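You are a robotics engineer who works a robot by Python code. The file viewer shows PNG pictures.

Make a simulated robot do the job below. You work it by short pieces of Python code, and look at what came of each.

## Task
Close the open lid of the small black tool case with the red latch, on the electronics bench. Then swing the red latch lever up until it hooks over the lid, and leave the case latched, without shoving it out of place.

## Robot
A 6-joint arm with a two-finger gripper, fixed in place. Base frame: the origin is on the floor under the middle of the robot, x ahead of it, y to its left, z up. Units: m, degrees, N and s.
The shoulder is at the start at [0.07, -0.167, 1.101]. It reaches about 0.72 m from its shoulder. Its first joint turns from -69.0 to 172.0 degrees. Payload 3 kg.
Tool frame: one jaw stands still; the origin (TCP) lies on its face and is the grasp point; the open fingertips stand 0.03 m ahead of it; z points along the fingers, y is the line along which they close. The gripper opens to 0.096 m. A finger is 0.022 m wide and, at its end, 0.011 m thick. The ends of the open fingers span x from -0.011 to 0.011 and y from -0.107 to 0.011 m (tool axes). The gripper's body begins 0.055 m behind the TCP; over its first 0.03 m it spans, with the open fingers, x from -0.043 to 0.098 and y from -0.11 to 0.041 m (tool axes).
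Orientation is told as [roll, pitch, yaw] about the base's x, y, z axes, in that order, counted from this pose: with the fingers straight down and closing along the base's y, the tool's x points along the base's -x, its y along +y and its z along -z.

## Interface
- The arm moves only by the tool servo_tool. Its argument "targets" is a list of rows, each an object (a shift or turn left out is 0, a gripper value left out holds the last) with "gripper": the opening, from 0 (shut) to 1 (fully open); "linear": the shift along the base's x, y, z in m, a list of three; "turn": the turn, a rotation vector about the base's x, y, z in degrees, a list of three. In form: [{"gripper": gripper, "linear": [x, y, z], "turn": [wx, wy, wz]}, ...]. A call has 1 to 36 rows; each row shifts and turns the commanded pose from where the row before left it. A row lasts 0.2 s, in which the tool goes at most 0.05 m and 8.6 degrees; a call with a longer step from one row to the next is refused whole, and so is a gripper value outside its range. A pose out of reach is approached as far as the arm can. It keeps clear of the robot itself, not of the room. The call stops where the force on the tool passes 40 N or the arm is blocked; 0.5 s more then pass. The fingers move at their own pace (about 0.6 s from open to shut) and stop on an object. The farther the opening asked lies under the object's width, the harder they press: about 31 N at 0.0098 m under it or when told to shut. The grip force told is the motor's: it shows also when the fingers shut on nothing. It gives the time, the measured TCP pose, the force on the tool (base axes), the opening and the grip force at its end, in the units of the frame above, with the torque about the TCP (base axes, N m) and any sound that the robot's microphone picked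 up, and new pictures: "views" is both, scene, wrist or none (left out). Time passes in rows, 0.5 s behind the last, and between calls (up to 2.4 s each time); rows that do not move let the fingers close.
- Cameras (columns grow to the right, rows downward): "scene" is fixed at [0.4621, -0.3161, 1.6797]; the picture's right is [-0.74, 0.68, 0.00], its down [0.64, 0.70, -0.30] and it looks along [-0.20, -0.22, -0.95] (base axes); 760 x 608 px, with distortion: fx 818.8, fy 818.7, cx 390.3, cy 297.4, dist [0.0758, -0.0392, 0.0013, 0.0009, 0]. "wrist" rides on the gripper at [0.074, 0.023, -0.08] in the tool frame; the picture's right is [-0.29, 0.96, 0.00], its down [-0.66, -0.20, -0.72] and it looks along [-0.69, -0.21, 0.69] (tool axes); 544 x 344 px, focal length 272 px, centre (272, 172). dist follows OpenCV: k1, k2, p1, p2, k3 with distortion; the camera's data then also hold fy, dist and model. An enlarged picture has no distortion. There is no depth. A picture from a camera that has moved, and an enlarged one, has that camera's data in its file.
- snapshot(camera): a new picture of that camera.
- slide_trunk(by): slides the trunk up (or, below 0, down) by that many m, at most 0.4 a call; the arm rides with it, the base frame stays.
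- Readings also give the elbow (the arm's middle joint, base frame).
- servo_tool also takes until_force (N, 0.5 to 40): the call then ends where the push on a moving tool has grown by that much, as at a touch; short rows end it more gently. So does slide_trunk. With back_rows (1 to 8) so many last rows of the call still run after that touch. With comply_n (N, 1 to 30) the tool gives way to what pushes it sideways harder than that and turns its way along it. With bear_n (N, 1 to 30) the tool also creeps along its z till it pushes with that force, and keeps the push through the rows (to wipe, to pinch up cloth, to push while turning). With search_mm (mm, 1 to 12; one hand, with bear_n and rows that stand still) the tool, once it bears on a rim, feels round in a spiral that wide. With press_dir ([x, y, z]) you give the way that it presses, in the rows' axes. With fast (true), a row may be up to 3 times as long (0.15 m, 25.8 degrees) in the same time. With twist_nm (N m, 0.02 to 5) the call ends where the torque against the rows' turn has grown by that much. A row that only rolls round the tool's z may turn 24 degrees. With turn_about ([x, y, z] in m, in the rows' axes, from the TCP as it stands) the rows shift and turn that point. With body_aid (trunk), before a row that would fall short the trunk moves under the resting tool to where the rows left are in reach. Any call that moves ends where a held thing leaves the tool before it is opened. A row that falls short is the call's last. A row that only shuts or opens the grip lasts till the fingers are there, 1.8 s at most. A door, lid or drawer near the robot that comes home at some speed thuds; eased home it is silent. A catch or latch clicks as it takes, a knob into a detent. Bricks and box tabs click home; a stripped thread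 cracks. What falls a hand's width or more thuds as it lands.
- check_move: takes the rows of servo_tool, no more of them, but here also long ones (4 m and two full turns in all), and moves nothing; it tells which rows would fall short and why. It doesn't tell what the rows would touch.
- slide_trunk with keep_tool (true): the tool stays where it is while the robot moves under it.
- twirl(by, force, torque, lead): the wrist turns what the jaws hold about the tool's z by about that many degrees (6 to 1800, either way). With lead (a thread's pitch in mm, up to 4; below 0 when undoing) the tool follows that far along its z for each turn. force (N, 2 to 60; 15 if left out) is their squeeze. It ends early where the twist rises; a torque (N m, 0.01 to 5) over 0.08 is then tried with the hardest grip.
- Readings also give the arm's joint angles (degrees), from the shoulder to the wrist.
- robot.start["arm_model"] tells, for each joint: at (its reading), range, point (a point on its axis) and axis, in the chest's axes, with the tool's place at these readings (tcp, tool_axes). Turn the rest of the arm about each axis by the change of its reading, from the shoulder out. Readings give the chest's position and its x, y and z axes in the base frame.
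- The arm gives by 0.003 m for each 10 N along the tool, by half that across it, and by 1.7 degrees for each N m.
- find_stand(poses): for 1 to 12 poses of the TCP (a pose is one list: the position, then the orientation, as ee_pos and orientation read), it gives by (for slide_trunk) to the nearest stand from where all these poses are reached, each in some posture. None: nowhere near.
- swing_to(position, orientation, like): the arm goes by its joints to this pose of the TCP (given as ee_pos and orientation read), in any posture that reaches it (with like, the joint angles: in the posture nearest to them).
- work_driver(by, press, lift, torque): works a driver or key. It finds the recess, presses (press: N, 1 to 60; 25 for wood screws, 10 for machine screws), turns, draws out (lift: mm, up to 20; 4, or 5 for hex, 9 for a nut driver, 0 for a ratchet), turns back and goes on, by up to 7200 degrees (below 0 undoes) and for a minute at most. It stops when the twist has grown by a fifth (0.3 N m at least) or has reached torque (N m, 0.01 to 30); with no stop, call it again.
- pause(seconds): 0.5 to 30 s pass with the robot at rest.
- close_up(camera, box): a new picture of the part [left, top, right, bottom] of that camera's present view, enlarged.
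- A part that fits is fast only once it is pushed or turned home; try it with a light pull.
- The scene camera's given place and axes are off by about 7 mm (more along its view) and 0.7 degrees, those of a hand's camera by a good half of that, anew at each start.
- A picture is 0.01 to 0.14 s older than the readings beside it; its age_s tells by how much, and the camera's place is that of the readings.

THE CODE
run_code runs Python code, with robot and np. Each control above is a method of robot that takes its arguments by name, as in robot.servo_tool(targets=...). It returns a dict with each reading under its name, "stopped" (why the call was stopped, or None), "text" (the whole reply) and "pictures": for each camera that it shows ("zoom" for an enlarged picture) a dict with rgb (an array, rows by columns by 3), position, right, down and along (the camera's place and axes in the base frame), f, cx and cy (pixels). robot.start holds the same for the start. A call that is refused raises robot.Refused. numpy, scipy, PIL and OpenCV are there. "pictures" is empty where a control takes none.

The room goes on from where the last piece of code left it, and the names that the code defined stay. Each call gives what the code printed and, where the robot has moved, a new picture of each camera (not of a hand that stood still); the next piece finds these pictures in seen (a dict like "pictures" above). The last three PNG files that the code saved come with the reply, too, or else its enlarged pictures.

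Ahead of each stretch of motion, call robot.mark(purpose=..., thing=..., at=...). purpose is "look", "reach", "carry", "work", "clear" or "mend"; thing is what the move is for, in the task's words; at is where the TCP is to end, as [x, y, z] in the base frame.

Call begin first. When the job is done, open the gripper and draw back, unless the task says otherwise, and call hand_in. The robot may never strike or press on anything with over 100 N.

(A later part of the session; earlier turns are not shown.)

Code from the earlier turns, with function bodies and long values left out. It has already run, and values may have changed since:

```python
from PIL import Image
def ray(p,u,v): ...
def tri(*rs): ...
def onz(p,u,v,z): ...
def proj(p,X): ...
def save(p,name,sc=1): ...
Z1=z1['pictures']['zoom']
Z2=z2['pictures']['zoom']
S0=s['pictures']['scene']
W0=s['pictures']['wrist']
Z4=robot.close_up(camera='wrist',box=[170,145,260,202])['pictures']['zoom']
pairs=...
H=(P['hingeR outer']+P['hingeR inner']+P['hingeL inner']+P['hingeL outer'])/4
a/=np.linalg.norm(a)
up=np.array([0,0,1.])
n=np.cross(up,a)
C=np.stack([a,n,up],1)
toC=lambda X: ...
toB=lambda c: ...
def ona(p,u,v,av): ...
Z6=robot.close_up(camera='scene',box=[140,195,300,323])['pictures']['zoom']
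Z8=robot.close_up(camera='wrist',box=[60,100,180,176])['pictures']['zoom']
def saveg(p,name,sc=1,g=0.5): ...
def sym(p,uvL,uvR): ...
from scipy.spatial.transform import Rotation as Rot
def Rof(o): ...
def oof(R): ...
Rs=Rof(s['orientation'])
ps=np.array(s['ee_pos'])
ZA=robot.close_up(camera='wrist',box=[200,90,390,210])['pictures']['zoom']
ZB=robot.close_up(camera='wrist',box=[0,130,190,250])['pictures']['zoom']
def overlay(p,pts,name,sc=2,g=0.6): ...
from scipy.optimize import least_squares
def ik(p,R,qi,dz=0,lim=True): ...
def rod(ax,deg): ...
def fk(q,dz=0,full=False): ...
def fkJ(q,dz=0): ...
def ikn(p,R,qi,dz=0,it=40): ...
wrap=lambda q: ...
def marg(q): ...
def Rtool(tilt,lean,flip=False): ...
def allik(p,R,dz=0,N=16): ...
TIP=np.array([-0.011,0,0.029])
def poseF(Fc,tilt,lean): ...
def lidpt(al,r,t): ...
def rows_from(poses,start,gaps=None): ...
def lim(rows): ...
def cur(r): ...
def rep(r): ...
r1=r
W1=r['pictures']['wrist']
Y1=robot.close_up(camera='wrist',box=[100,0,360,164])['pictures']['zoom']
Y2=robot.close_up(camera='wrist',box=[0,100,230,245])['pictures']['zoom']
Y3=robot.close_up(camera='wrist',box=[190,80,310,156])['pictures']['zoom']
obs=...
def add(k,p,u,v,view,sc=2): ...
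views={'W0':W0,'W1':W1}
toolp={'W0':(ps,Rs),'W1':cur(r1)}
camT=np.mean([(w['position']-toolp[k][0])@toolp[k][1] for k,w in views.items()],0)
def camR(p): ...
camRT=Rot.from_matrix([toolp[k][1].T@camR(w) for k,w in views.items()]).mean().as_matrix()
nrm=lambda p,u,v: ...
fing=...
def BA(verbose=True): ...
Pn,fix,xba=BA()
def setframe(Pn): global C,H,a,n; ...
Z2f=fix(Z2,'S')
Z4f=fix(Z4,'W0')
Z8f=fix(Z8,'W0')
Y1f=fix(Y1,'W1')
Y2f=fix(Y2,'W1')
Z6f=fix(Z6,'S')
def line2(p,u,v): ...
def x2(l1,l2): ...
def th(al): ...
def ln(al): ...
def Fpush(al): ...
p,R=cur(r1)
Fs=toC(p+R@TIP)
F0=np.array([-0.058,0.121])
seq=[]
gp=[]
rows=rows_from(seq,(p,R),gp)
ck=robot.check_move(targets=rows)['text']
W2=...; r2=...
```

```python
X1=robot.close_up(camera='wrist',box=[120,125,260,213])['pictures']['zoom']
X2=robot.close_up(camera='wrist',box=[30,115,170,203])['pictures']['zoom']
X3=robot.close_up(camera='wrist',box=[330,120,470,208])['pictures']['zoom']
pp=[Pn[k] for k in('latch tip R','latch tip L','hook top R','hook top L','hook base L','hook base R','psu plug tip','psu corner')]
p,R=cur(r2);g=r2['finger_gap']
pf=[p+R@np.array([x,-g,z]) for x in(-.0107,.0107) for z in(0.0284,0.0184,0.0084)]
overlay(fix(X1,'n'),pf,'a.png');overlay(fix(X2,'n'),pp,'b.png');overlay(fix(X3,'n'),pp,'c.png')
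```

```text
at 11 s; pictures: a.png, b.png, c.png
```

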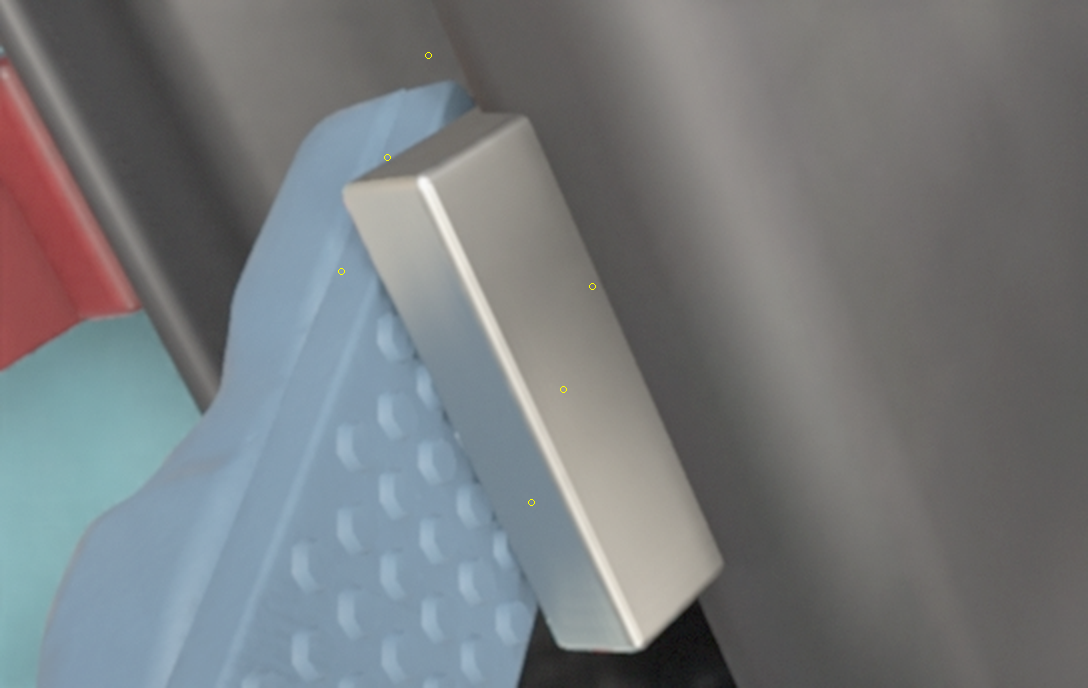

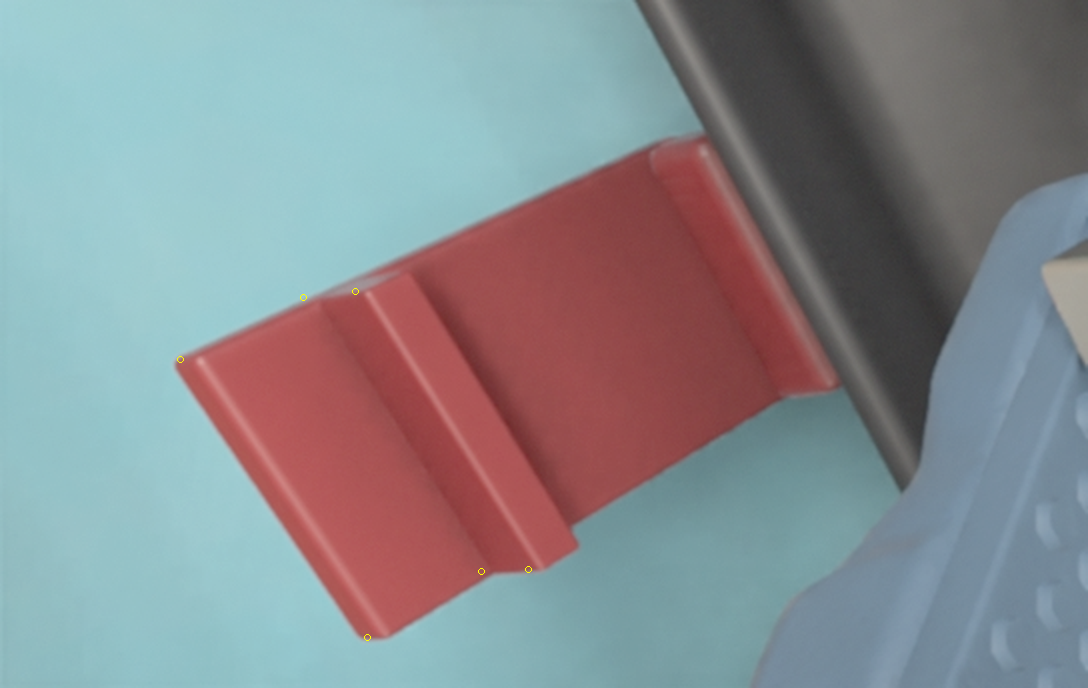

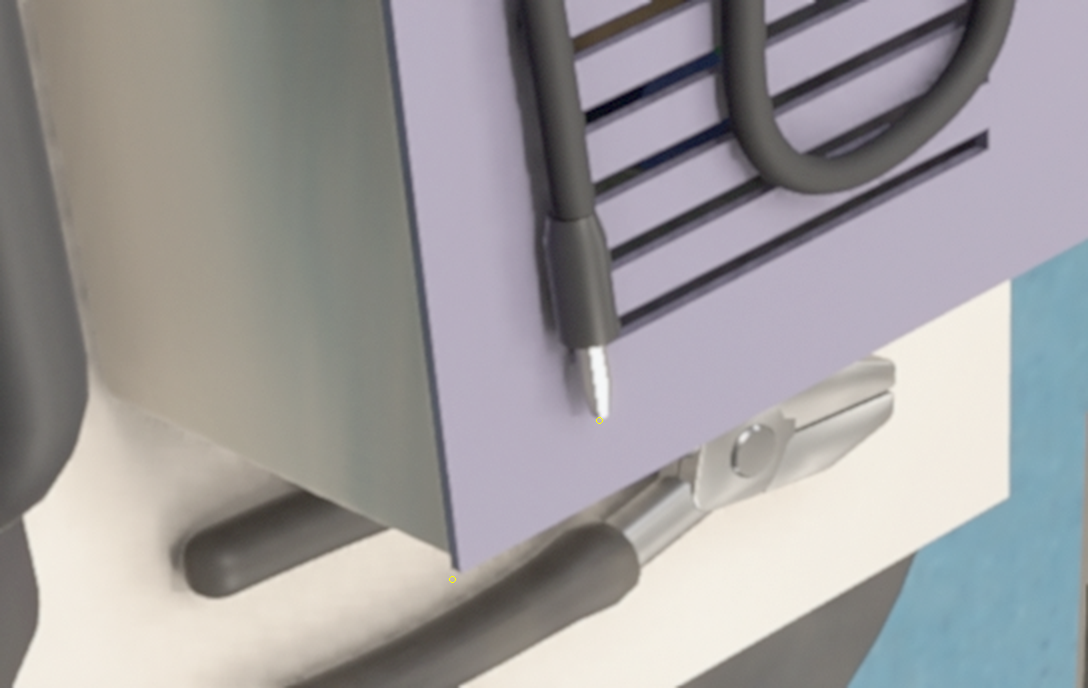

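```python
views['W2']=W2;toolp['W2']=cur(r2)
for k,w in views.items(): print((w['position']-toolp[k][0])@toolp[k][1], w['right']@toolp[k][1],w['down']@toolp[k][1])
print(X1['position'],W2['position'],X1['f'],Y1['position'],W1['position'])
for k,uv in {'latch tip L':(200,360),'latch tip R':(385,637),'hook top L':(368,291),'hook top R':(541,571),'hook base L':(322,300),'hook base R':(494,573),'lever root L':(652,165)}.items(): add(k,X2,*uv,'W2')
add('psu plug tip',X3,602,417,'W2');add('psu corner',X3,460,570,'W2')
add('hook back L',Z2,274,388,'S',1);add('hook back R',Z2,448,394,'S',1);add('hook back L',X2,411,272,'W2');add('hook back R',X2,579,546,'W2')
fing.append((nrm(X1,454/2,80/2),1,0.0438))
Pn,fix,xba=BA()
setframe(Pn);print(H,a)
X1f=fix(X1,'W2');X2f=fix(X2,'W2');Z2f=fix(Z2,'S');Y2f=fix(Y2,'W1')
def wid(p,uvL,uvR,w):
    o,d1=ray(p,uvL[0]/2,uvL[1]/2);_,d2=ray(p,uvR[0]/2,uvR[1]/2)
    t=np.linalg.lstsq(np.stack([d1,-d2],1),w*a,rcond=None)[0]
    return o+t[0]*d1,o+t[1]*d2
kw=np.linalg.norm(Pn['kTBL']+Pn['kTFL']-Pn['kTBR']-Pn['kTFR'])/2;print('kw',kw)
for nm,(uL,uR) in {'K low':((342,187),(562,651)),'K top':((424,177),(641,651)),'K root':((527,115),(725,566))}.items():
    for X in wid(X1f,uL,uR,kw): print(nm,toC(X),'r',np.linalg.norm(toC(X)[1:]).round(4),'tool',(X-p)@R)
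for k in('kTFL','kTBL'):print(k,np.linalg.norm(toC(Pn[k])[1:]))
print('rim outer',x2(line2(Z2f,380,228),line2(X2f,770/2,250/2)),'rim inner',x2(line2(Z2f,380,205),line2(X2f,797/2,250/2)))
for k in('latch tip L','hook top L','hook back L','hook base L','lever root L'):print(k,toC(Pn[k]))
rep(r2)
```

```text
[ 0.0744  0.0219 -0.0818] [-0.2931  0.956   0.0017] [-0.662  -0.2017 -0.7219]
[ 0.0745  0.0219 -0.0814] [-0.2947  0.9557 -0.0009] [-0.6595 -0.204  -0.7236]
[ 0.072   0.024  -0.0813] [-0.2947  0.9556  0.0016] [-0.6609 -0.2026 -0.7226]
[ 0.4675 -0.5466  1.0477] [ 0.4675 -0.5466  1.0477] 1057.8 [ 0.3983 -0.6518  1.1464] [ 0.3983 -0.6518  1.1464]
cost 14.422669708983662 75 
scene [-0.0005 -0.0021 -0.0075 -0.0022 -0.0001  0.0065] 
wrist [ 0.0018 -0.0045 -0.0031  0.0028 -0.0012  0.001 ] [0.0004 0.0014 0.0016 0.0029 0.0023 0.0026] 
finger [0.0108 0.0281 0.0012] [0.0002 0.0017 0.0003]
mat corner [-0.242  -0.0366 -0.0706] [0.0013 0.0017 0.0041]
cable tip [-0.2179  0.3023 -0.0679] [0.0016 0.0013 0.003 ]
usb text [-0.1714 -0.0046 -0.0629] [0.0008 0.0012 0.0027]
hingeR outer [-0.0812 -0.0001  0.0014] [0.0007 0.001  0.0023]
hingeR inner [-0.0491 -0.0002  0.0006] [0.0007 0.001  0.0023]
hingeL inner [ 0.0488 -0.0007  0.0005] [0.0008 0.0011 0.0024]
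hingeL outer [ 0.0811 -0.0006  0.0007] [0.0008 0.0011 0.0025]
latch tip R [-0.0148  0.1854  0.0015] [0.0008 0.001  0.0023]
latch tip L [0.0145 0.185  0.0021] [0.0008 0.001  0.0023]
hook top R [-0.0149  0.1716 -0.0004] [0.0007 0.001  0.0023]
hook top L [ 0.0148  0.1714 -0.0007] [0.0008 0.001  0.0023]
hook base L [ 0.0149  0.1766 -0.0055] [0.0008 0.001  0.0024]
hook base R [-0.0146  0.1767 -0.005 ] [0.0008 0.001  0.0023]
lever root L [ 0.0136  0.1509 -0.0299] [0.0008 0.001  0.0025]
wheel [-0.0991  0.1733 -0.0418] [0.0008 0.001  0.0025]
psu plug tip [-0.1235 -0.1036  0.0151] [0.0008 0.0011 0.0022]
psu corner [-0.1404 -0.0803  0.0096] [0.0008 0.0011 0.0022]
kTBL [ 0.0158 -0.0342  0.1443] [0.0007 0.001  0.0023]
kTBR [-0.0159 -0.0344  0.1436] [0.0008 0.001  0.0023]
kTFL [ 0.0155 -0.028   0.1447] [0.0007 0.001  0.0023]
kTFR [-0.0164 -0.0281  0.1442] [0.0007 0.001  0.0023]
kLL [ 0.0156 -0.0261  0.1333] [0.0007 0.001  0.0024]
kLR [-0.0157 -0.0256  0.1337] [0.0007 0.001  0.0023]
hook back L [ 0.0149  0.1683 -0.0032] [0.0008 0.001  0.0026]
hook back R [-0.0147  0.1684 -0.003 ] [0.0007 0.001  0.0025]
[ 0.3661 -0.5945  0.8269] [ 0.7076 -0.7066  0.    ]
kw 0.0317830784406316
K low [0.0163 0.1117 0.0978] r 0.1485 tool [ 0.0158 -0.0414  0.0091]
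K low [-0.0155  0.112   0.0979] r 0.1487 tool [-0.014  -0.0417 -0.002 ]
K top [0.0161 0.1073 0.1021] r 0.1481 tool [ 0.0161 -0.0355  0.0076]
K top [-0.0157  0.1076  0.1021] r 0.1483 tool [-0.0136 -0.0357 -0.0035]
K root [0.0158 0.1008 0.0951] r 0.1386 tool [ 0.0126 -0.0332  0.0162]
K root [-0.016   0.1008  0.0951] r 0.1386 tool [-0.0172 -0.0333  0.0052]
kTFL 0.14655102777599696
kTBL 0.14744841376741222
rim outer [ 0.1408 -0.0049] rim inner [0.1377 0.001 ]
latch tip L [0.0147 0.1854 0.0013]
hook top L [ 0.015   0.1718 -0.0014]
hook back L [ 0.015   0.1687 -0.004 ]
hook base L [ 0.0151  0.177  -0.0063]
lever root L [ 0.0138  0.1512 -0.0307]
F [-0.002   0.0619  0.0937] M [-0.002   0.1002  0.0723] gap 0.0438 force(case) [-0.7765  1.9097 -0.4   ] grip 0.8 stopped None
at 11 s; pictures: none, as the robot has not moved
```

```python
G=0.0438
def poseM(al,L,tilt,lean,a_=-0.002,g=G,off=(0,0)):
    K=lidpt(al,0.147,0.0025);t=np.radians(tilt)
    M=K+L*np.array([-np.sin(t),-np.cos(t)])+np.array(off);F=M-g*np.array([np.cos(t),-np.sin(t)])
    return poseF([a_,*F],tilt,lean),M
(pp_,RR_),M=poseM(40.0,0.0265,th(47.5),ln(47.5));print(M,toC(pp_),toC(cur(r2)[0]))
seq=[]
for al in (38.5,35.5,31.5,27,22.5,18.5,15,12,10,9):
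    L=np.interp(al,[9,40],[0.0135,0.0265])
    po,M=poseM(al,L,np.interp(al,[9,40],[35,th(47.5)]),np.interp(al,[9,40],[25,ln(47.5)]));seq.append(po);print(al,M)
rows=rows_from(seq,cur(r2));print(lim(rows))
ck=robot.check_move(targets=rows)['text'];print(ck)
if 'every row' in ck:
    robot.mark(purpose='work',thing='lid of the black tool case',at=[float(x) for x in poseM(0,0.005,35,25)[0][0]])
    r3=robot.servo_tool(targets=rows,views='both');print(r3['text']);rep(r3)
    W3=r3['pictures']['wrist']
    V1=robot.close_up(camera='wrist',box=[100,100,260,201])['pictures']['zoom']
    overlay(fix(V1,'n'),[Pn[k] for k in('latch tip R','latch tip L','hook top R','hook top L','hook base L','hook back L')],'a.png')
    print((W3['position']-cur(r3)[0])@cur(r3)[1])
```

```text
[0.098  0.0733] [-0.0019  0.075   0.1218] [-0.0016  0.0771  0.1208]
38.5 [0.1007 0.071 ]
35.5 [0.1059 0.0661]
31.5 [0.1123 0.0592]
27 [0.1188 0.0511]
22.5 [0.1246 0.0424]
18.5 [0.129  0.0344]
15 [0.1324 0.0272]
12 [0.1349 0.0208]
10 [0.1364 0.0166]
9 [0.1371 0.0144]
(np.float64(0.01070795268011542), np.float64(1.0582172671638743))
every row is in reach
time_s: 14.6
ee_pos: [0.4444, -0.5055, 0.8928]
orientation: [37.3, 20.7, 149.9]
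force: [2.2, 1.1, -0.5]
wrist_torque: [0.02, -0.06, 0.02]
finger_gap: 0.0445
grasp_force: 2.1
joint angles: [-54.4, 140.5, 0.0, 65.5, -77.1, 57.5, 47.8]
elbow: [0.2487, -0.3342, 1.1957]
joints allow a turn about the tool's z of: [120.0, -220.0]
trunk travel left (down, up): [-0.679, 0.261]
chest position: [0.0012, -0.0019, 1.1011]
chest axes: [[1.0, 0.0001, -0.0015], [-0.0001, 1.0, 0.0024], [0.0015, -0.0024, 1.0]]
F [-0.005   0.1008  0.0404] M [-0.0049  0.1374  0.0152] gap 0.0445 force(case) [ 0.7794  2.3329 -0.5   ] grip 2.1 stopped None
[ 0.0736  0.0227 -0.0816]
at 15 s; pictures: scene, wrist, a.png
```

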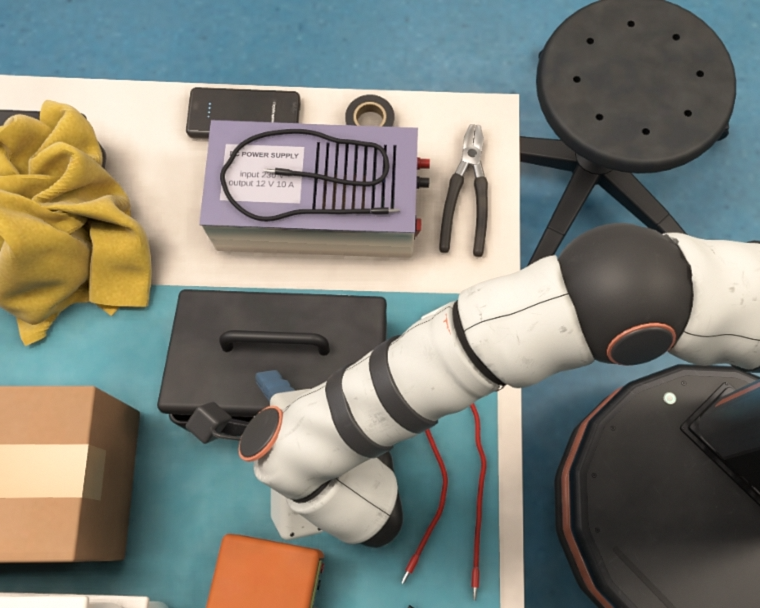

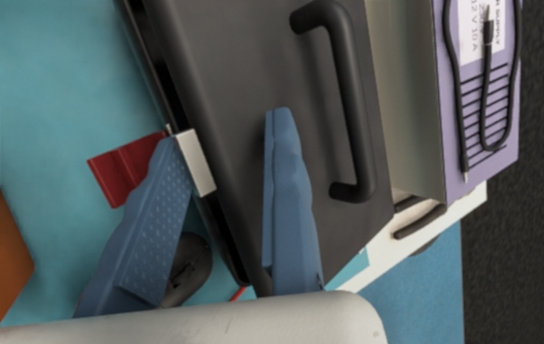

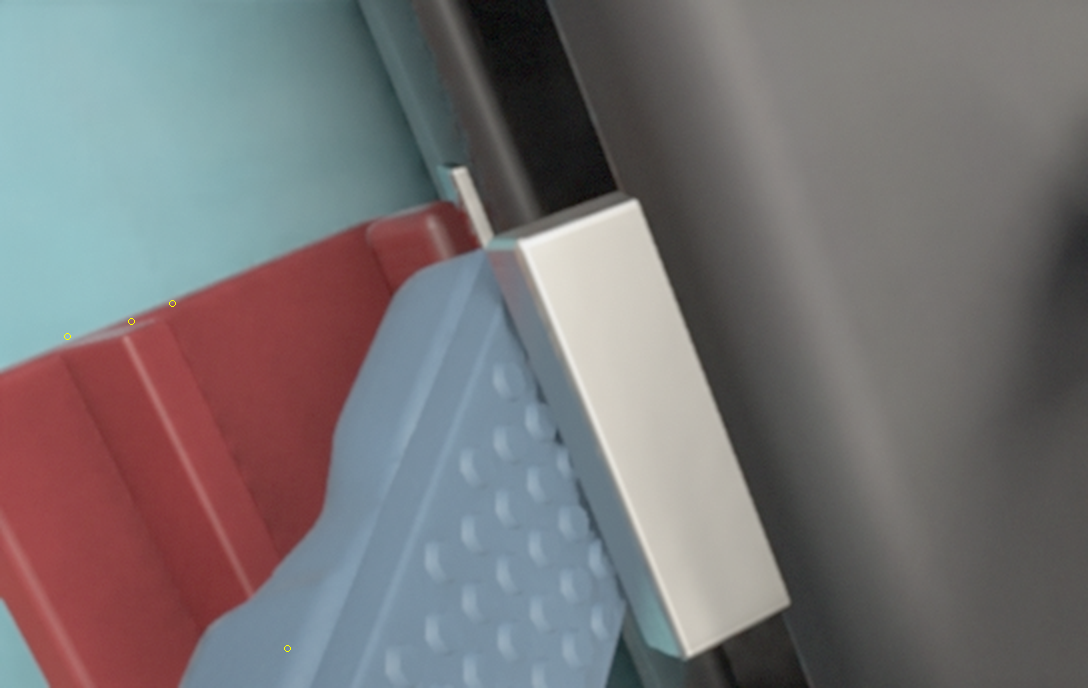

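```python
views['W3']=W3;toolp['W3']=cur(r3)
for k,uv in {'hook top L':(127,337),'hook base L':(62,352),'hook back L':(167,319)}.items(): add(k,V1,*uv,'W3')
add('plate L',Z2,289,243,'S',1);add('plate L',V1,460,168,'W3')
add('psu corner',W3,448,204,'W3',1)
obs['psu corner'].pop()
Pn,fix,xba=BA(False);setframe(Pn);print(H,xba[6:15])
def toolfromcam(w):
    R=camR(w)@camRT.T;return np.array(w['position'])-R@camT,R
V1f=fix(V1,'W3');Vn=fix(V1,'n');p,R=toolfromcam(W3)
for nm,(uL,uR) in {'K top':((518,240),(687,659)),'K root':((637,198),(791,603))}.items():
    for X,Xn in zip(wid(V1f,uL,uR,kw),wid(Vn,uL,uR,kw)): print(nm,toC(X),'r',np.linalg.norm(toC(X)[1:]).round(4),'tool',(Xn-p)@R)
print('M by cam',toC(p+R@np.array([-.0108,-0.0445,0.0281])),'plate',toC(Pn['plate L']), 'hook',toC(Pn['hook top L']),toC(Pn['hook back L']))
rep(r3)
# outer profile of the fixed finger
Yf=fix(ZA,'n');p0_,R0_=toolfromcam(W0)
for uv in [(378,125),(485,102),(508,112),(545,205),(575,300),(582,392),(620,500),(640,600)]:
    o,d=ray(Yf,uv[0]/2,uv[1]/2);o=(o-p0_)@R0_;d=d@R0_;print(o+d*(0.0105-o[0])/d[0])
```

```text
[ 0.3661 -0.5944  0.8264] [ 0.0018 -0.0051 -0.0025  0.0024 -0.0013  0.0006  0.0108  0.0288  0.0012]
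K top [0.0162 0.1443 0.0376] r 0.1492 tool [ 0.018  -0.039   0.0175]
K top [-0.0156  0.1445  0.0376] r 0.1493 tool [-0.0107 -0.039   0.004 ]
K root [0.016  0.1356 0.0348] r 0.14 tool [ 0.0148 -0.0335  0.024 ]
K root [-0.0158  0.1357  0.0348] r 0.1401 tool [-0.014  -0.0334  0.0105]
M by cam [-0.0059  0.1369  0.0166] plate [ 0.018   0.1412 -0.0234] hook [ 0.0149  0.1717 -0.0014] [ 0.015   0.1687 -0.004 ]
F [-0.0049  0.1007  0.0409] M [-0.0047  0.1374  0.0157] gap 0.0445 force(case) [ 0.7804  2.3326 -0.5   ] grip 2.1 stopped None
[0.0105 0.001  0.0293]
[0.0105 0.0101 0.0285]
[0.0105 0.0119 0.0263]
[0.0105 0.0141 0.0132]
[0.0105 0.0155 0.0019]
[ 0.0105  0.0153 -0.0071]
[ 0.0105  0.0169 -0.0169]
[ 0.0105  0.0173 -0.0246]
at 15 s; pictures: none, as the robot has not moved
```

```python
def poseMM(M,tilt,lean,a_=-0.004,g=0.0445):
    t=np.radians(tilt);F=np.array(M)-g*np.array([np.cos(t),-np.sin(t)]);return poseF([a_,*F],tilt,lean)
Ms=[(0.1385,0.0135),(0.1401,0.0097),(0.1417,0.0057),(0.1431,0.002),(0.1442,-0.001),(0.1452,-0.0033),(0.1462,-0.0047),(0.1473,-0.005)]
seq=[poseMM(M,35,25) for M in Ms]
rows=rows_from(seq,cur(r3));print(lim(rows))
ck=robot.check_move(targets=rows)['text'];print(ck)
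if 'every row' in ck:
    r4=robot.servo_tool(targets=rows,views='both',until_force=7);print(r4['text']);rep(r4)
    W4=r4['pictures']['wrist']
    U1=robot.close_up(camera='wrist',box=[70,90,300,235])['pictures']['zoom']
    overlay(fix(U1,'n'),[Pn[k] for k in('latch tip R','latch tip L','hook top R','hook top L','hook base L','hook back L')]+[toB([x,0.1485,0.0085]) for x in(-.0159,.0159)],'a.png')
    U2=robot.close_up(camera='scene',box=[130,190,430,490])['pictures']['zoom'];saveg(U2,'b.png',1,0.7)
    print((W4['position']-cur(r4)[0])@cur(r4)[1])
```

```text
(np.float64(0.004308131845707582), np.float64(0.5759259462912466))
every row is in reach
time_s: 16.4
ee_pos: [0.4518, -0.499, 0.8724]
orientation: [38.3, 20.3, 150.1]
force: [1.0, 0.0, -0.9]
wrist_torque: [-0.01, -0.01, 0.01]
finger_gap: 0.0445
grasp_force: 1.0
joint angles: [-60.4, 143.6, 0.0, 61.9, -73.5, 55.9, 48.2]
elbow: [0.2671, -0.3215, 1.1827]
joints allow a turn about the tool's z of: [120.0, -220.0]
trunk travel left (down, up): [-0.679, 0.261]
chest position: [0.0011, -0.0021, 1.1011]
chest axes: [[1.0, 0.0, -0.0014], [0.0, 1.0, 0.0026], [0.0014, -0.0026, 1.0]]
F [-0.0043  0.1101  0.0208] M [-0.0042  0.1463 -0.0051] gap 0.0445 force(case) [ 0.7079  0.7063 -0.9   ] grip 1.0 stopped None
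[ 0.0739  0.0222 -0.0808]
at 16 s; pictures: scene, wrist, a.png, b.png
```

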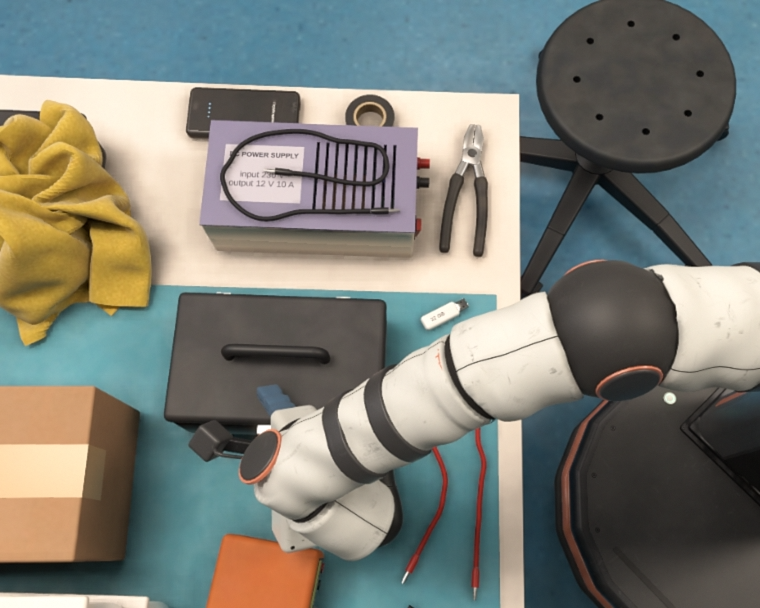

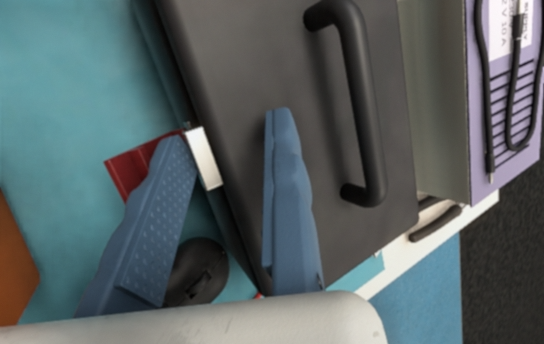

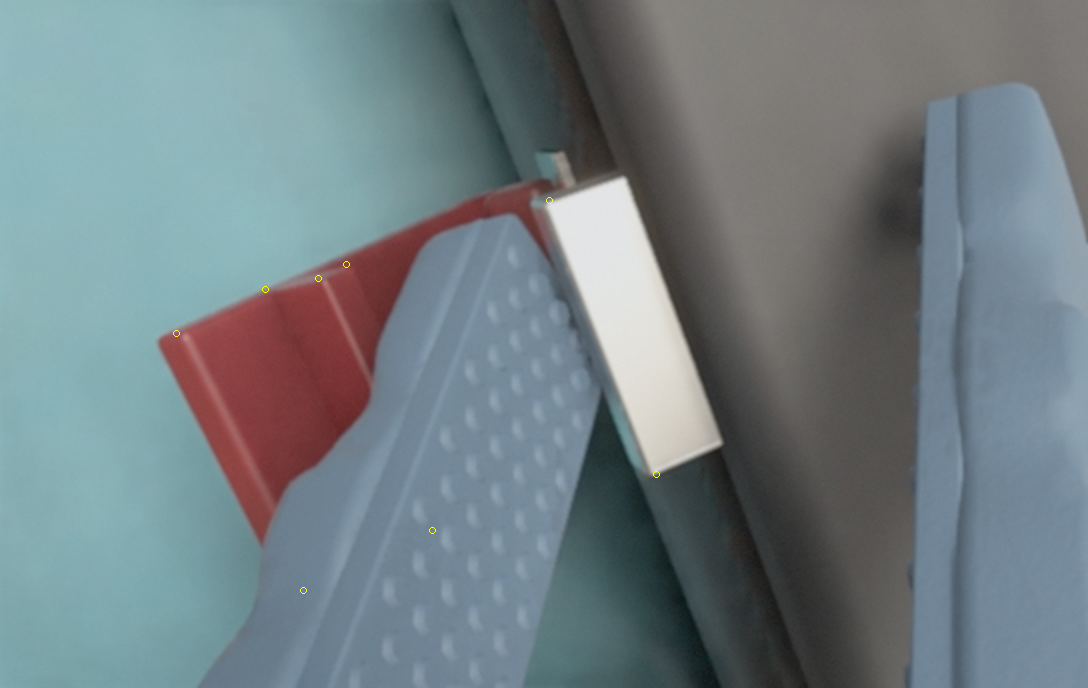

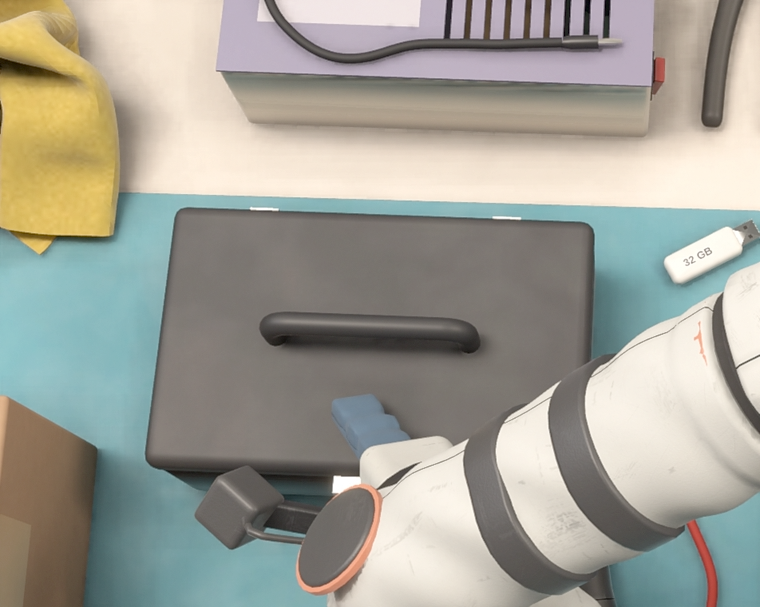

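```python
X,e=tri(ray(fix(S0,'S'),324,551),ray(fix(W4,'n'),40,280));print('orange corner',toC(X),e)
way=[((0.1135,0.025),35,None),((0.1195,0.0325),33.5,None),((0.1245,0.0395),30,None),((0.127,0.043),27,0.078),((0.127,0.0435),25,None)]
seq=[poseF([-0.003,*F],t,25) for F,t,_ in way]
rows=rows_from(seq,cur(r4),[w[2] for w in way]);print(lim(rows))
pL,RL=poseF([-0.003,0.127,0.019],25,25)
for c in ([-0.043,-0.11,-0.055],[0.098,-0.11,-0.055],[-0.043,0.041,-0.055]): print('body',toC(pL+RL@np.array(c)))
ck=robot.check_move(targets=rows+rows_from([(pL-[0,0,.006],RL)],seq[-1]))['text'];print(ck)
if 'every row' in ck and toC(X)[2]<0.01:
    robot.mark(purpose='reach',thing='red latch lever',at=[float(x) for x in pL])
    r5=robot.servo_tool(targets=rows);rep(r5)
    if r5['stopped'] is None and r5['finger_gap']>0.074:
        seq=[poseF([-0.003,0.127,z],25,25) for z in (0.0385,0.0335,0.0285,0.024,0.0215,0.020,0.019,0.018,0.017,0.016,0.015,0.014,0.013)]
        r6=robot.servo_tool(targets=rows_from(seq,cur(r5)),until_force=5,views='both');print(r6['text']);rep(r6)
        U3=robot.close_up(camera='wrist',box=[40,70,310,240])['pictures']['zoom']
        overlay(fix(U3,'n'),[Pn[k] for k in('latch tip R','latch tip L','hook top R','hook top L','hook base L','hook back L')]+[toB([x,0.1485,0.0085]) for x in(-.0159,.0159)],'a.png')
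```

```text
orange corner [-0.054   0.262  -0.0708] [0.0008, 0.0008]
(np.float64(0.00957651786034305), np.float64(3.5000000000000067))
body [-0.0675  0.2532  0.0293]
body [0.0603 0.2783 0.0833]
body [-0.0675  0.1163  0.0931]
every row is in reach
F [-0.0016  0.1285  0.044 ] M [-0.0019  0.1995  0.011 ] gap 0.0783 force(case) [-0.4243  0.0005  0.6   ] grip 0.0 stopped None
time_s: 20.7
ee_pos: [0.4615, -0.4918, 0.8717]
orientation: [27.2, 22.4, 146.4]
force: [0.4, 0.6, -0.4]
wrist_torque: [0.0, 0.05, 0.02]
finger_gap: 0.0783
grasp_force: 0.0
joint angles: [-55.8, 139.1, 0.0, 64.8, -70.2, 49.7, 46.8]
elbow: [0.2486, -0.3406, 1.1894]
joints allow a turn about the tool's z of: [120.0, -220.0]
trunk travel left (down, up): [-0.679, 0.261]
chest position: [0.0014, -0.002, 1.1017]
chest axes: [[1.0, 0.0, -0.0009], [0.0, 1.0, 0.0025], [0.0009, -0.0025, 1.0]]
stopped in row 11: the force on the tool changed by as much as was asked; the commanded pose now lies on the row's line, as far along as the tool got
F [-0.0026  0.127   0.0172] M [-0.0029  0.1979 -0.0159] gap 0.0783 force(case) [-0.1406  0.7073 -0.4   ] grip 0.0 stopped stopped in row 11: the force on the tool changed by as much as was asked; the commanded pose now lies on the row's line, as far along as the tool got
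at 21 s; pictures: scene, wrist, a.png
```

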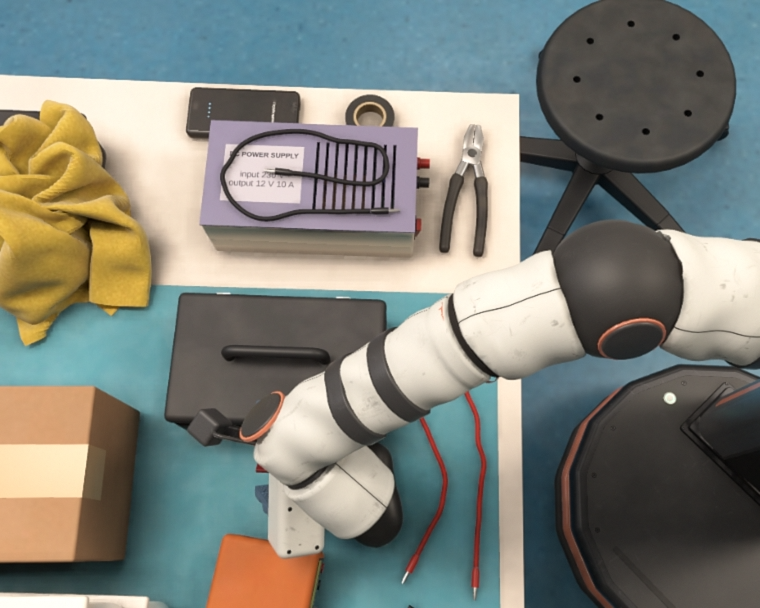

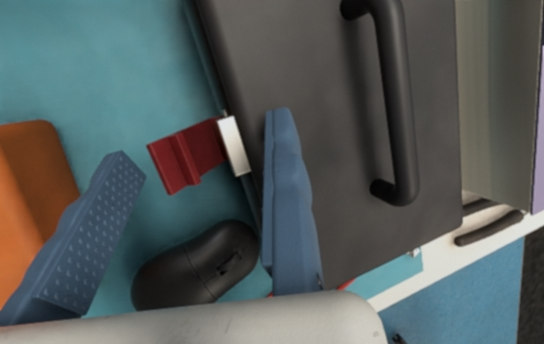

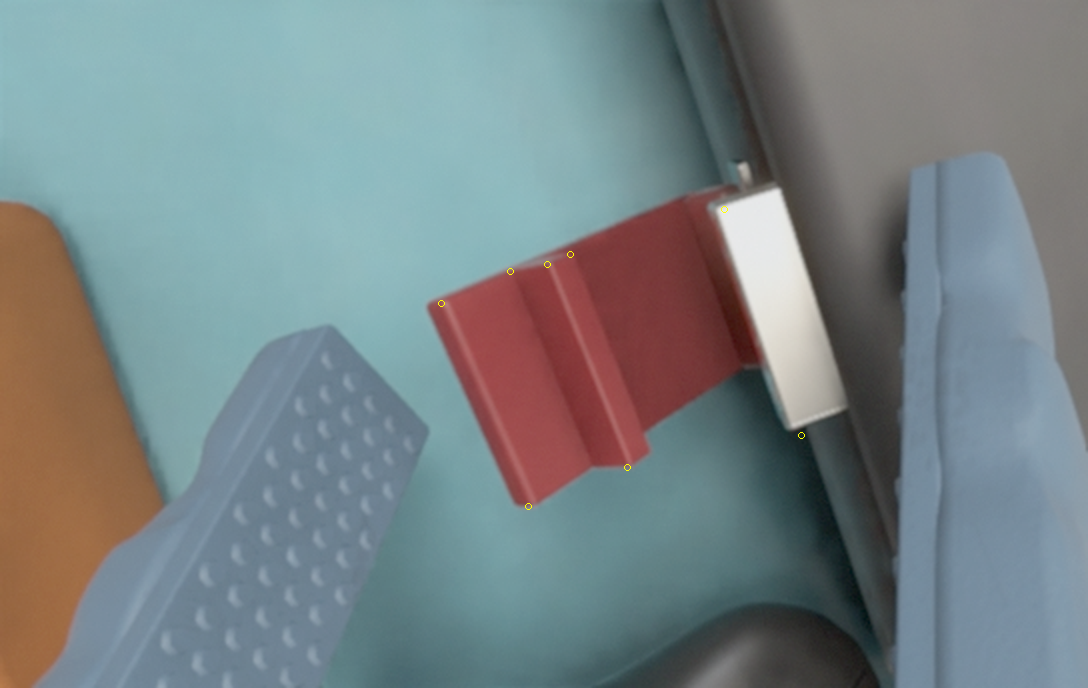

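```python
U3f=fix(U3,'n')
for X in wid(U3f,(716,207),(792,431),kw): print('keeper top',toC(X))
p,R=cur(r6)
robot.mark(purpose='work',thing='red latch lever',at=[float(x) for x in p-[0,0,0.002]])
rows=[{'linear':[0,0,-0.0012]},{'linear':[0,0,-0.001],'gripper':0.068/0.096}]+[{'gripper':g/0.096} for g in (0.061,0.054,0.047,0.040)]
r7=robot.servo_tool(targets=rows,views='both');print(r7['text']);rep(r7)
U4=robot.close_up(camera='wrist',box=[140,90,310,197])['pictures']['zoom']
overlay(fix(U4,'n'),[Pn['plate L']],'a.png')
```

```text
keeper top [0.0163 0.1492 0.0066]
keeper top [-0.0154  0.1493  0.0066]
time_s: 27.4
ee_pos: [0.4609, -0.4908, 0.872]
orientation: [27.1, 22.6, 146.4]
force: [-0.1, 0.7, 4.6]
mean force: [0.21, 0.1, 4.51]
wrist_torque: [-0.07, 0.01, -0.02]
finger_gap: 0.0402
grasp_force: 0.2
joint angles: [-56.0, 139.2, 0.0, 64.7, -70.1, 49.4, 47.0]
elbow: [0.2503, -0.3344, 1.1902]
joints allow a turn about the tool's z of: [120.0, -220.0]
trunk travel left (down, up): [-0.679, 0.261]
chest position: [-0.0006, -0.0032, 1.1009]
chest axes: [[1.0, 0.0, -0.0004], [0.0, 1.0, 0.0018], [0.0004, -0.0018, 1.0]]
F [-0.0037  0.1273  0.0175] M [-0.0038  0.1638  0.0006] gap 0.0402 force(case) [-0.5652  0.4249  4.6   ] grip 0.2 stopped None
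at 27 s; pictures: scene, wrist, a.png
```

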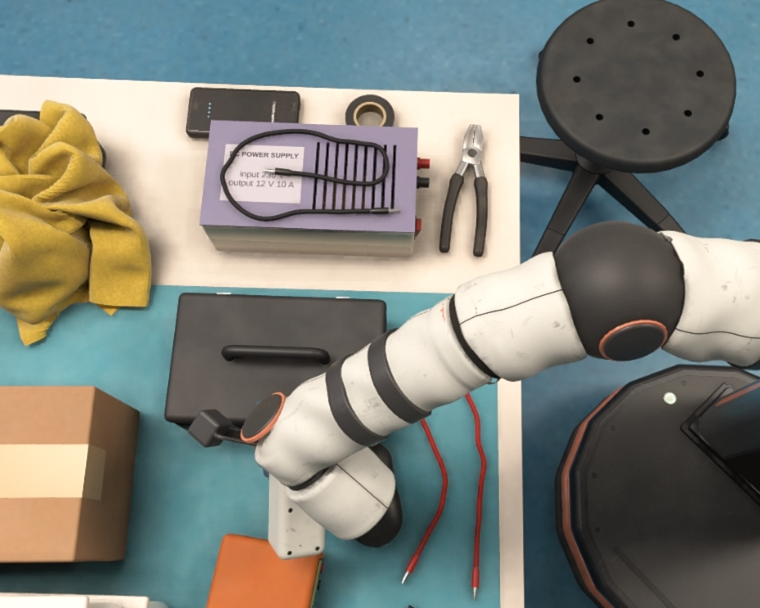

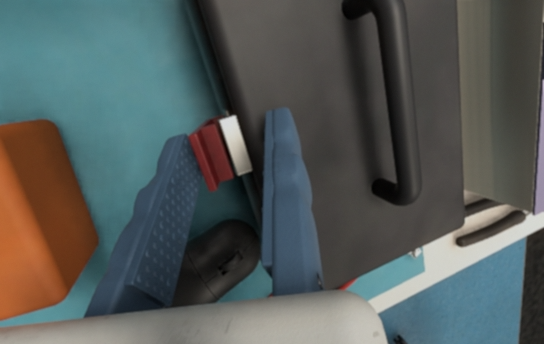

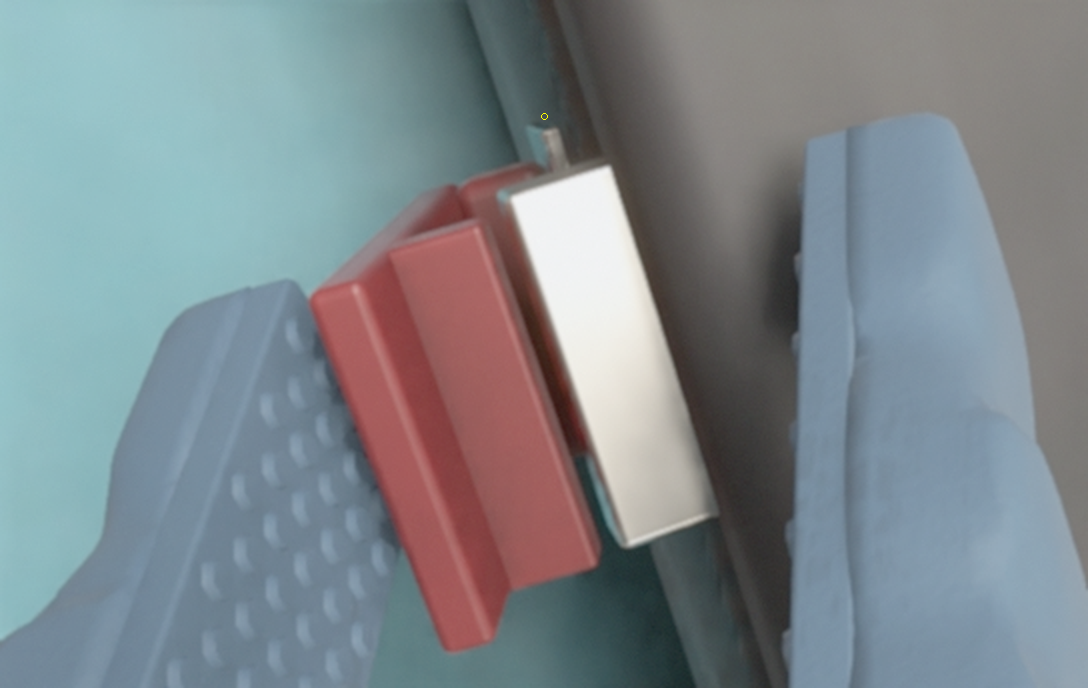

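```python
U4f=fix(U4,'n')
for nm,(uL,uR) in {'tip out':((312,295),(447,652)),'tip in':((358,286),(494,640)),'hook top':((478,222),(598,567))}.items():
    print(nm,toC(np.mean(wid(U4f,uL,uR,0.0297),0)))
rows=[{'gripper':0.034/0.096,'linear':[0,0,-0.0005]},{'gripper':0.028/0.096}]
r8=robot.servo_tool(targets=rows,views='both');print(r8['text']);rep(r8)
U5=robot.close_up(camera='wrist',box=[140,90,310,197])['pictures']['zoom']
overlay(fix(U5,'n'),[Pn['plate L']],'a.png')
```

```text
tip out [-0.0012  0.1662  0.0172]
tip in [-0.0016  0.1627  0.0173]
hook top [-0.0004  0.1527  0.0127]
time_s: 28.4
ee_pos: [0.4614, -0.4905, 0.872]
orientation: [26.9, 22.4, 146.2]
force: [1.9, 2.1, 5.3]
wrist_torque: [-0.04, 0.02, 0.0]
finger_gap: 0.0317
grasp_force: 9.8
joint angles: [-56.1, 139.2, 0.0, 64.5, -69.7, 49.4, 46.4]
elbow: [0.2514, -0.3374, 1.1896]
joints allow a turn about the tool's z of: [120.0, -220.0]
trunk travel left (down, up): [-0.679, 0.261]
chest position: [0.0013, -0.0014, 1.1018]
chest axes: [[1.0, 0.0002, -0.0008], [-0.0002, 1.0, 0.0012], [0.0008, -0.0012, 1.0]]
heard: click
F [-0.0037  0.1279  0.0175] M [-0.0038  0.1567  0.0042] gap 0.0317 force(case) [-0.1383  2.8286  5.3   ] grip 9.8 stopped None
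at 28 s; pictures: scene, wrist, a.png
```

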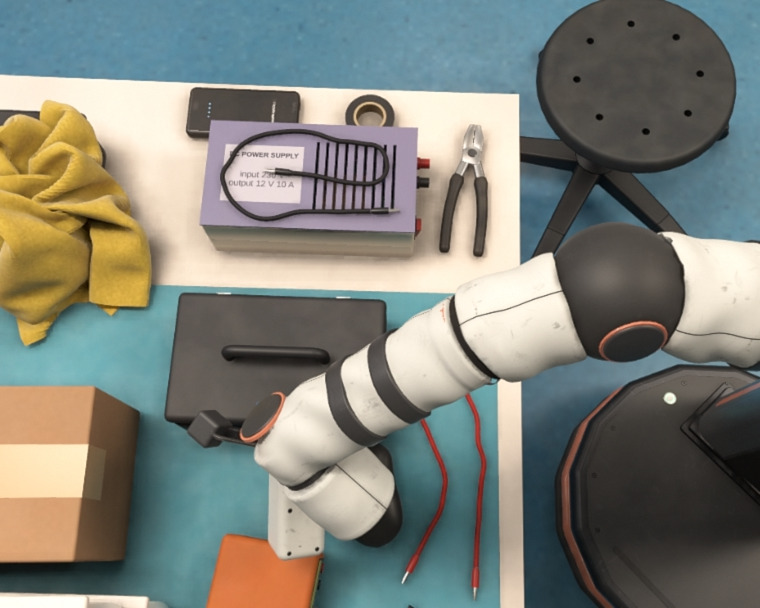

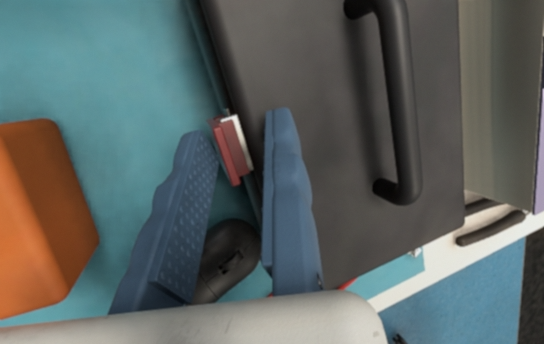

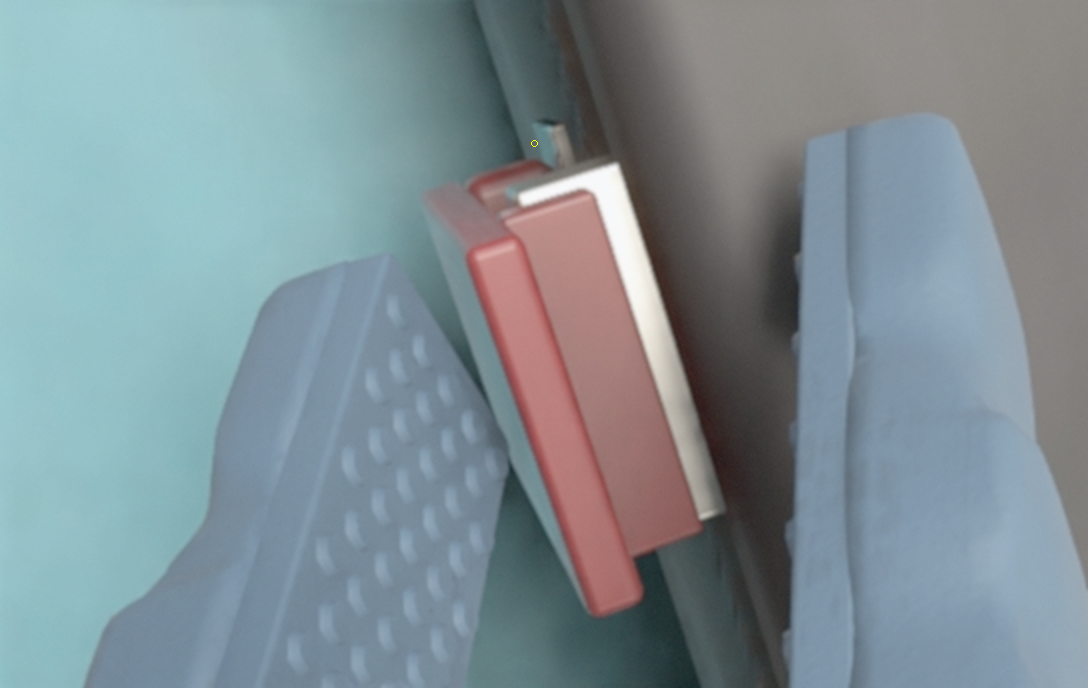

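```python
U5f=fix(U5,'n')
for nm,(uL,uR) in {'tip out':((468,250),(594,618)),'tip in':((518,237),(643,602)),'hook top':((589,191),(703,530)),'hook base':((505,220),(633,559))}.items():
    L_,R_=wid(U5f,uL,uR,0.0297);print(nm,toC(L_),toC(R_))
aL=toC(wid(U5f,(468,250),(594,618),0.0297)[0])[0]
print('root out',ona(U5f,423/2,195/2,aL))
for X in wid(U5f,(617,163),(725,511),kw): print('keeper root',toC(X))
print('keeper edge',ona(U5f,519/2,195/2,toC(wid(U5f,(617,163),(725,511),kw)[0])[0]))
```

```text
tip out [0.0162 0.1528 0.0226] [-0.0135  0.1531  0.0226]
tip in [0.016  0.1491 0.0224] [-0.0137  0.1491  0.0224]
hook top [0.0163 0.1419 0.0116] [-0.0134  0.1415  0.0116]
hook base [0.0162 0.1489 0.0123] [-0.0135  0.1479  0.0124]
root out [ 0.0162  0.1529 -0.0258]
keeper root [0.0169 0.1381 0.0043]
keeper root [-0.0149  0.1382  0.0043]
keeper edge [0.0169 0.1467 0.005 ]
at 28 s; pictures: none, as the robot has not moved
```

```python
way=[((-0.0037,0.128,0.022),25,25),((-0.005,0.129,0.037),25,25),((-0.012,0.129,0.060),24,24),((-0.028,0.127,0.087),22,23),((-0.053,0.122,0.114),19,21),((-0.085,0.115,0.138),16,19),((-0.118,0.108,0.158),13,17),((-0.147,0.102,0.173),11,15),((-0.168,0.098,0.183),9,14),((-0.178,0.096,0.188),8,13)]
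seq=[cur(r8)]+[poseF(F,t,l) for F,t,l in way]
gp=[0.06]+[None]*len(way);gp[3]=0.096
rows=rows_from(seq,cur(r8),gp);rows[0]={'gripper':0.06/0.096};print(lim(rows))
ck=robot.check_move(targets=rows)['text'];print(ck)
if 'every row' in ck:
    robot.mark(purpose='clear',thing='latched black tool case',at=[float(x) for x in seq[-1][0]])
    r9=robot.servo_tool(targets=rows,views='both');print(r9['text']);rep(r9)
    E1=robot.close_up(camera='scene',box=[130,190,430,490])['pictures']['zoom'];saveg(E1,'a.png',1,0.8)
    E2=robot.close_up(camera='scene',box=[220,390,330,490])['pictures']['zoom'];saveg(E2,'b.png',1,0.8)
    Image.fromarray(((E1['rgb'].astype(float)+Z1['rgb'])/2).astype('uint8')).save('c.png')
```

```text
Traceback (most recent call last):
  File "code26", line 5, in <module>
    rows=rows_from(seq,cur(r8),gp);rows[0]={'gripper':0.06/0.096};print(lim(rows))
                                                                        ~~~^^^^^^
  File "code11", line 9, in lim
    def lim(rows): return max(np.linalg.norm(r['linear']) for r in rows),max(np.linalg.norm(r['turn']) for r in rows)
                          ~~~^^^^^^^^^^^^^^^^^^^^^^^^^^^^^^^^^^^^^^^^^^^
  File "code11", line 9, in <genexpr>
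    def lim(rows): return max(np.linalg.norm(r['linear']) for r in rows),max(np.linalg.norm(r['turn']) for r in rows)
                                             ~^^^^^^^^^^
KeyError: 'linear'
at 28 s; pictures: none, as the robot has not moved
```

```python
print(lim(rows[1:]))
ck=robot.check_move(targets=rows)['text'];print(ck)
if 'every row' in ck:
    robot.mark(purpose='clear',thing='latched black tool case',at=[float(x) for x in seq[-1][0]])
    r9=robot.servo_tool(targets=rows,views='both');print(r9['text']);rep(r9)
    E1=robot.close_up(camera='scene',box=[130,190,430,490])['pictures']['zoom'];saveg(E1,'a.png',1,0.8)
    E2=robot.close_up(camera='scene',box=[220,390,330,490])['pictures']['zoom'];saveg(E2,'b.png',1,0.8)
    Image.fromarray(((E1['rgb'].astype(float)+Z1['rgb'])/2).astype('uint8')).save('c.png')
```

```text
(np.float64(0.04034883574539308), np.float64(3.6054245363653363))
would fall short: row 10, 11 (row 10: the arm can't take that pose from this posture; short by 0.022 m and 2.0 degrees; the last pose is in reach with the trunk moved by -0.05 m; with body_aid the robot looks for a place from which the rows are in reach)
at 28 s; pictures: scene, wrist
```

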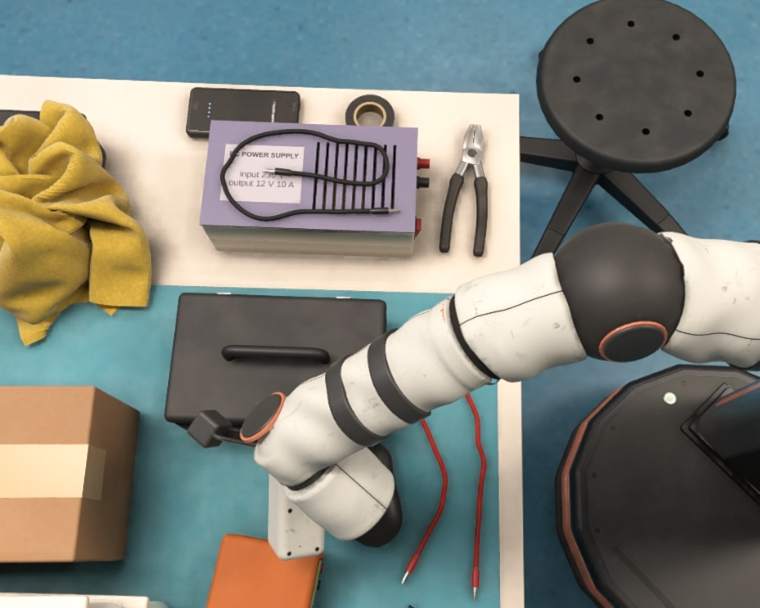

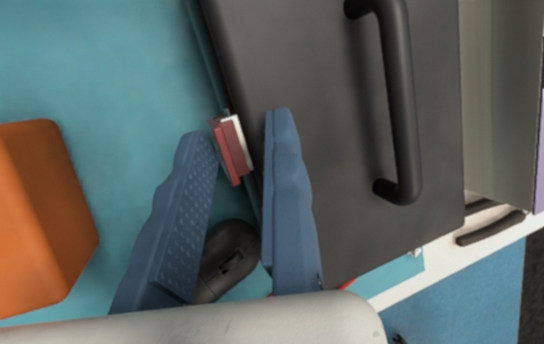

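```python
way=[((-0.0037,0.128,0.022),25,25),((-0.005,0.129,0.037),25,24.5),((-0.012,0.131,0.060),24.5,23),((-0.028,0.134,0.086),23.5,20),((-0.052,0.137,0.110),22,17),((-0.082,0.140,0.130),20,13.5),((-0.112,0.143,0.146),18,10),((-0.136,0.145,0.156),16,7.5),((-0.148,0.146,0.160),15,6)]
seq=[cur(r8)]+[poseF(F,t,l) for F,t,l in way]
gp=[0.06]+[None]*len(way);gp[3]=0.096
rows=rows_from(seq,cur(r8),gp);print(lim(rows));rows[0]={'gripper':0.06/0.096}
ck=robot.check_move(targets=rows)['text'];print(ck)
if 'every row' in ck:
    robot.mark(purpose='clear',thing='latched black tool case',at=[float(x) for x in seq[-1][0]])
    r9=robot.servo_tool(targets=rows,views='both');print(r9['text']);rep(r9)
    E1=robot.close_up(camera='scene',box=[130,190,430,490])['pictures']['zoom'];saveg(E1,'a.png',1,0.8)
    E2=robot.close_up(camera='scene',box=[220,390,330,490])['pictures']['zoom'];saveg(E2,'b.png',1,0.8)
    Image.fromarray(((E1['rgb'].astype(float)+Z1['rgb'])/2).astype('uint8')).save('c.png')
```

```text
(np.float64(0.034681721268583064), np.float64(4.0309745773093235))
every row is in reach
time_s: 33.0
ee_pos: [0.3744, -0.3878, 1.0103]
orientation: [15.8, 5.8, 136.8]
force: [0.4, 0.8, -0.1]
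wrist_torque: [0.02, -0.02, 0.0]
finger_gap: 0.0956
grasp_force: 0.0
joint angles: [-15.7, 130.8, 0.0, 89.1, -64.7, 81.8, 46.5]
elbow: [0.1416, -0.3645, 1.2589]
joints allow a turn about the tool's z of: [120.0, -210.0]
trunk travel left (down, up): [-0.679, 0.261]
chest position: [0.0005, -0.0026, 1.1011]
chest axes: [[1.0, 0.0, -0.0006], [0.0, 1.0, 0.0024], [0.0006, -0.0024, 1.0]]
F [-0.1479  0.144   0.155 ] M [-0.148   0.236   0.1291] gap 0.0956 force(case) [-0.2819  0.8488 -0.1   ] grip 0.0 stopped None
at 33 s; pictures: scene, wrist, a.png, b.png, c.png
```

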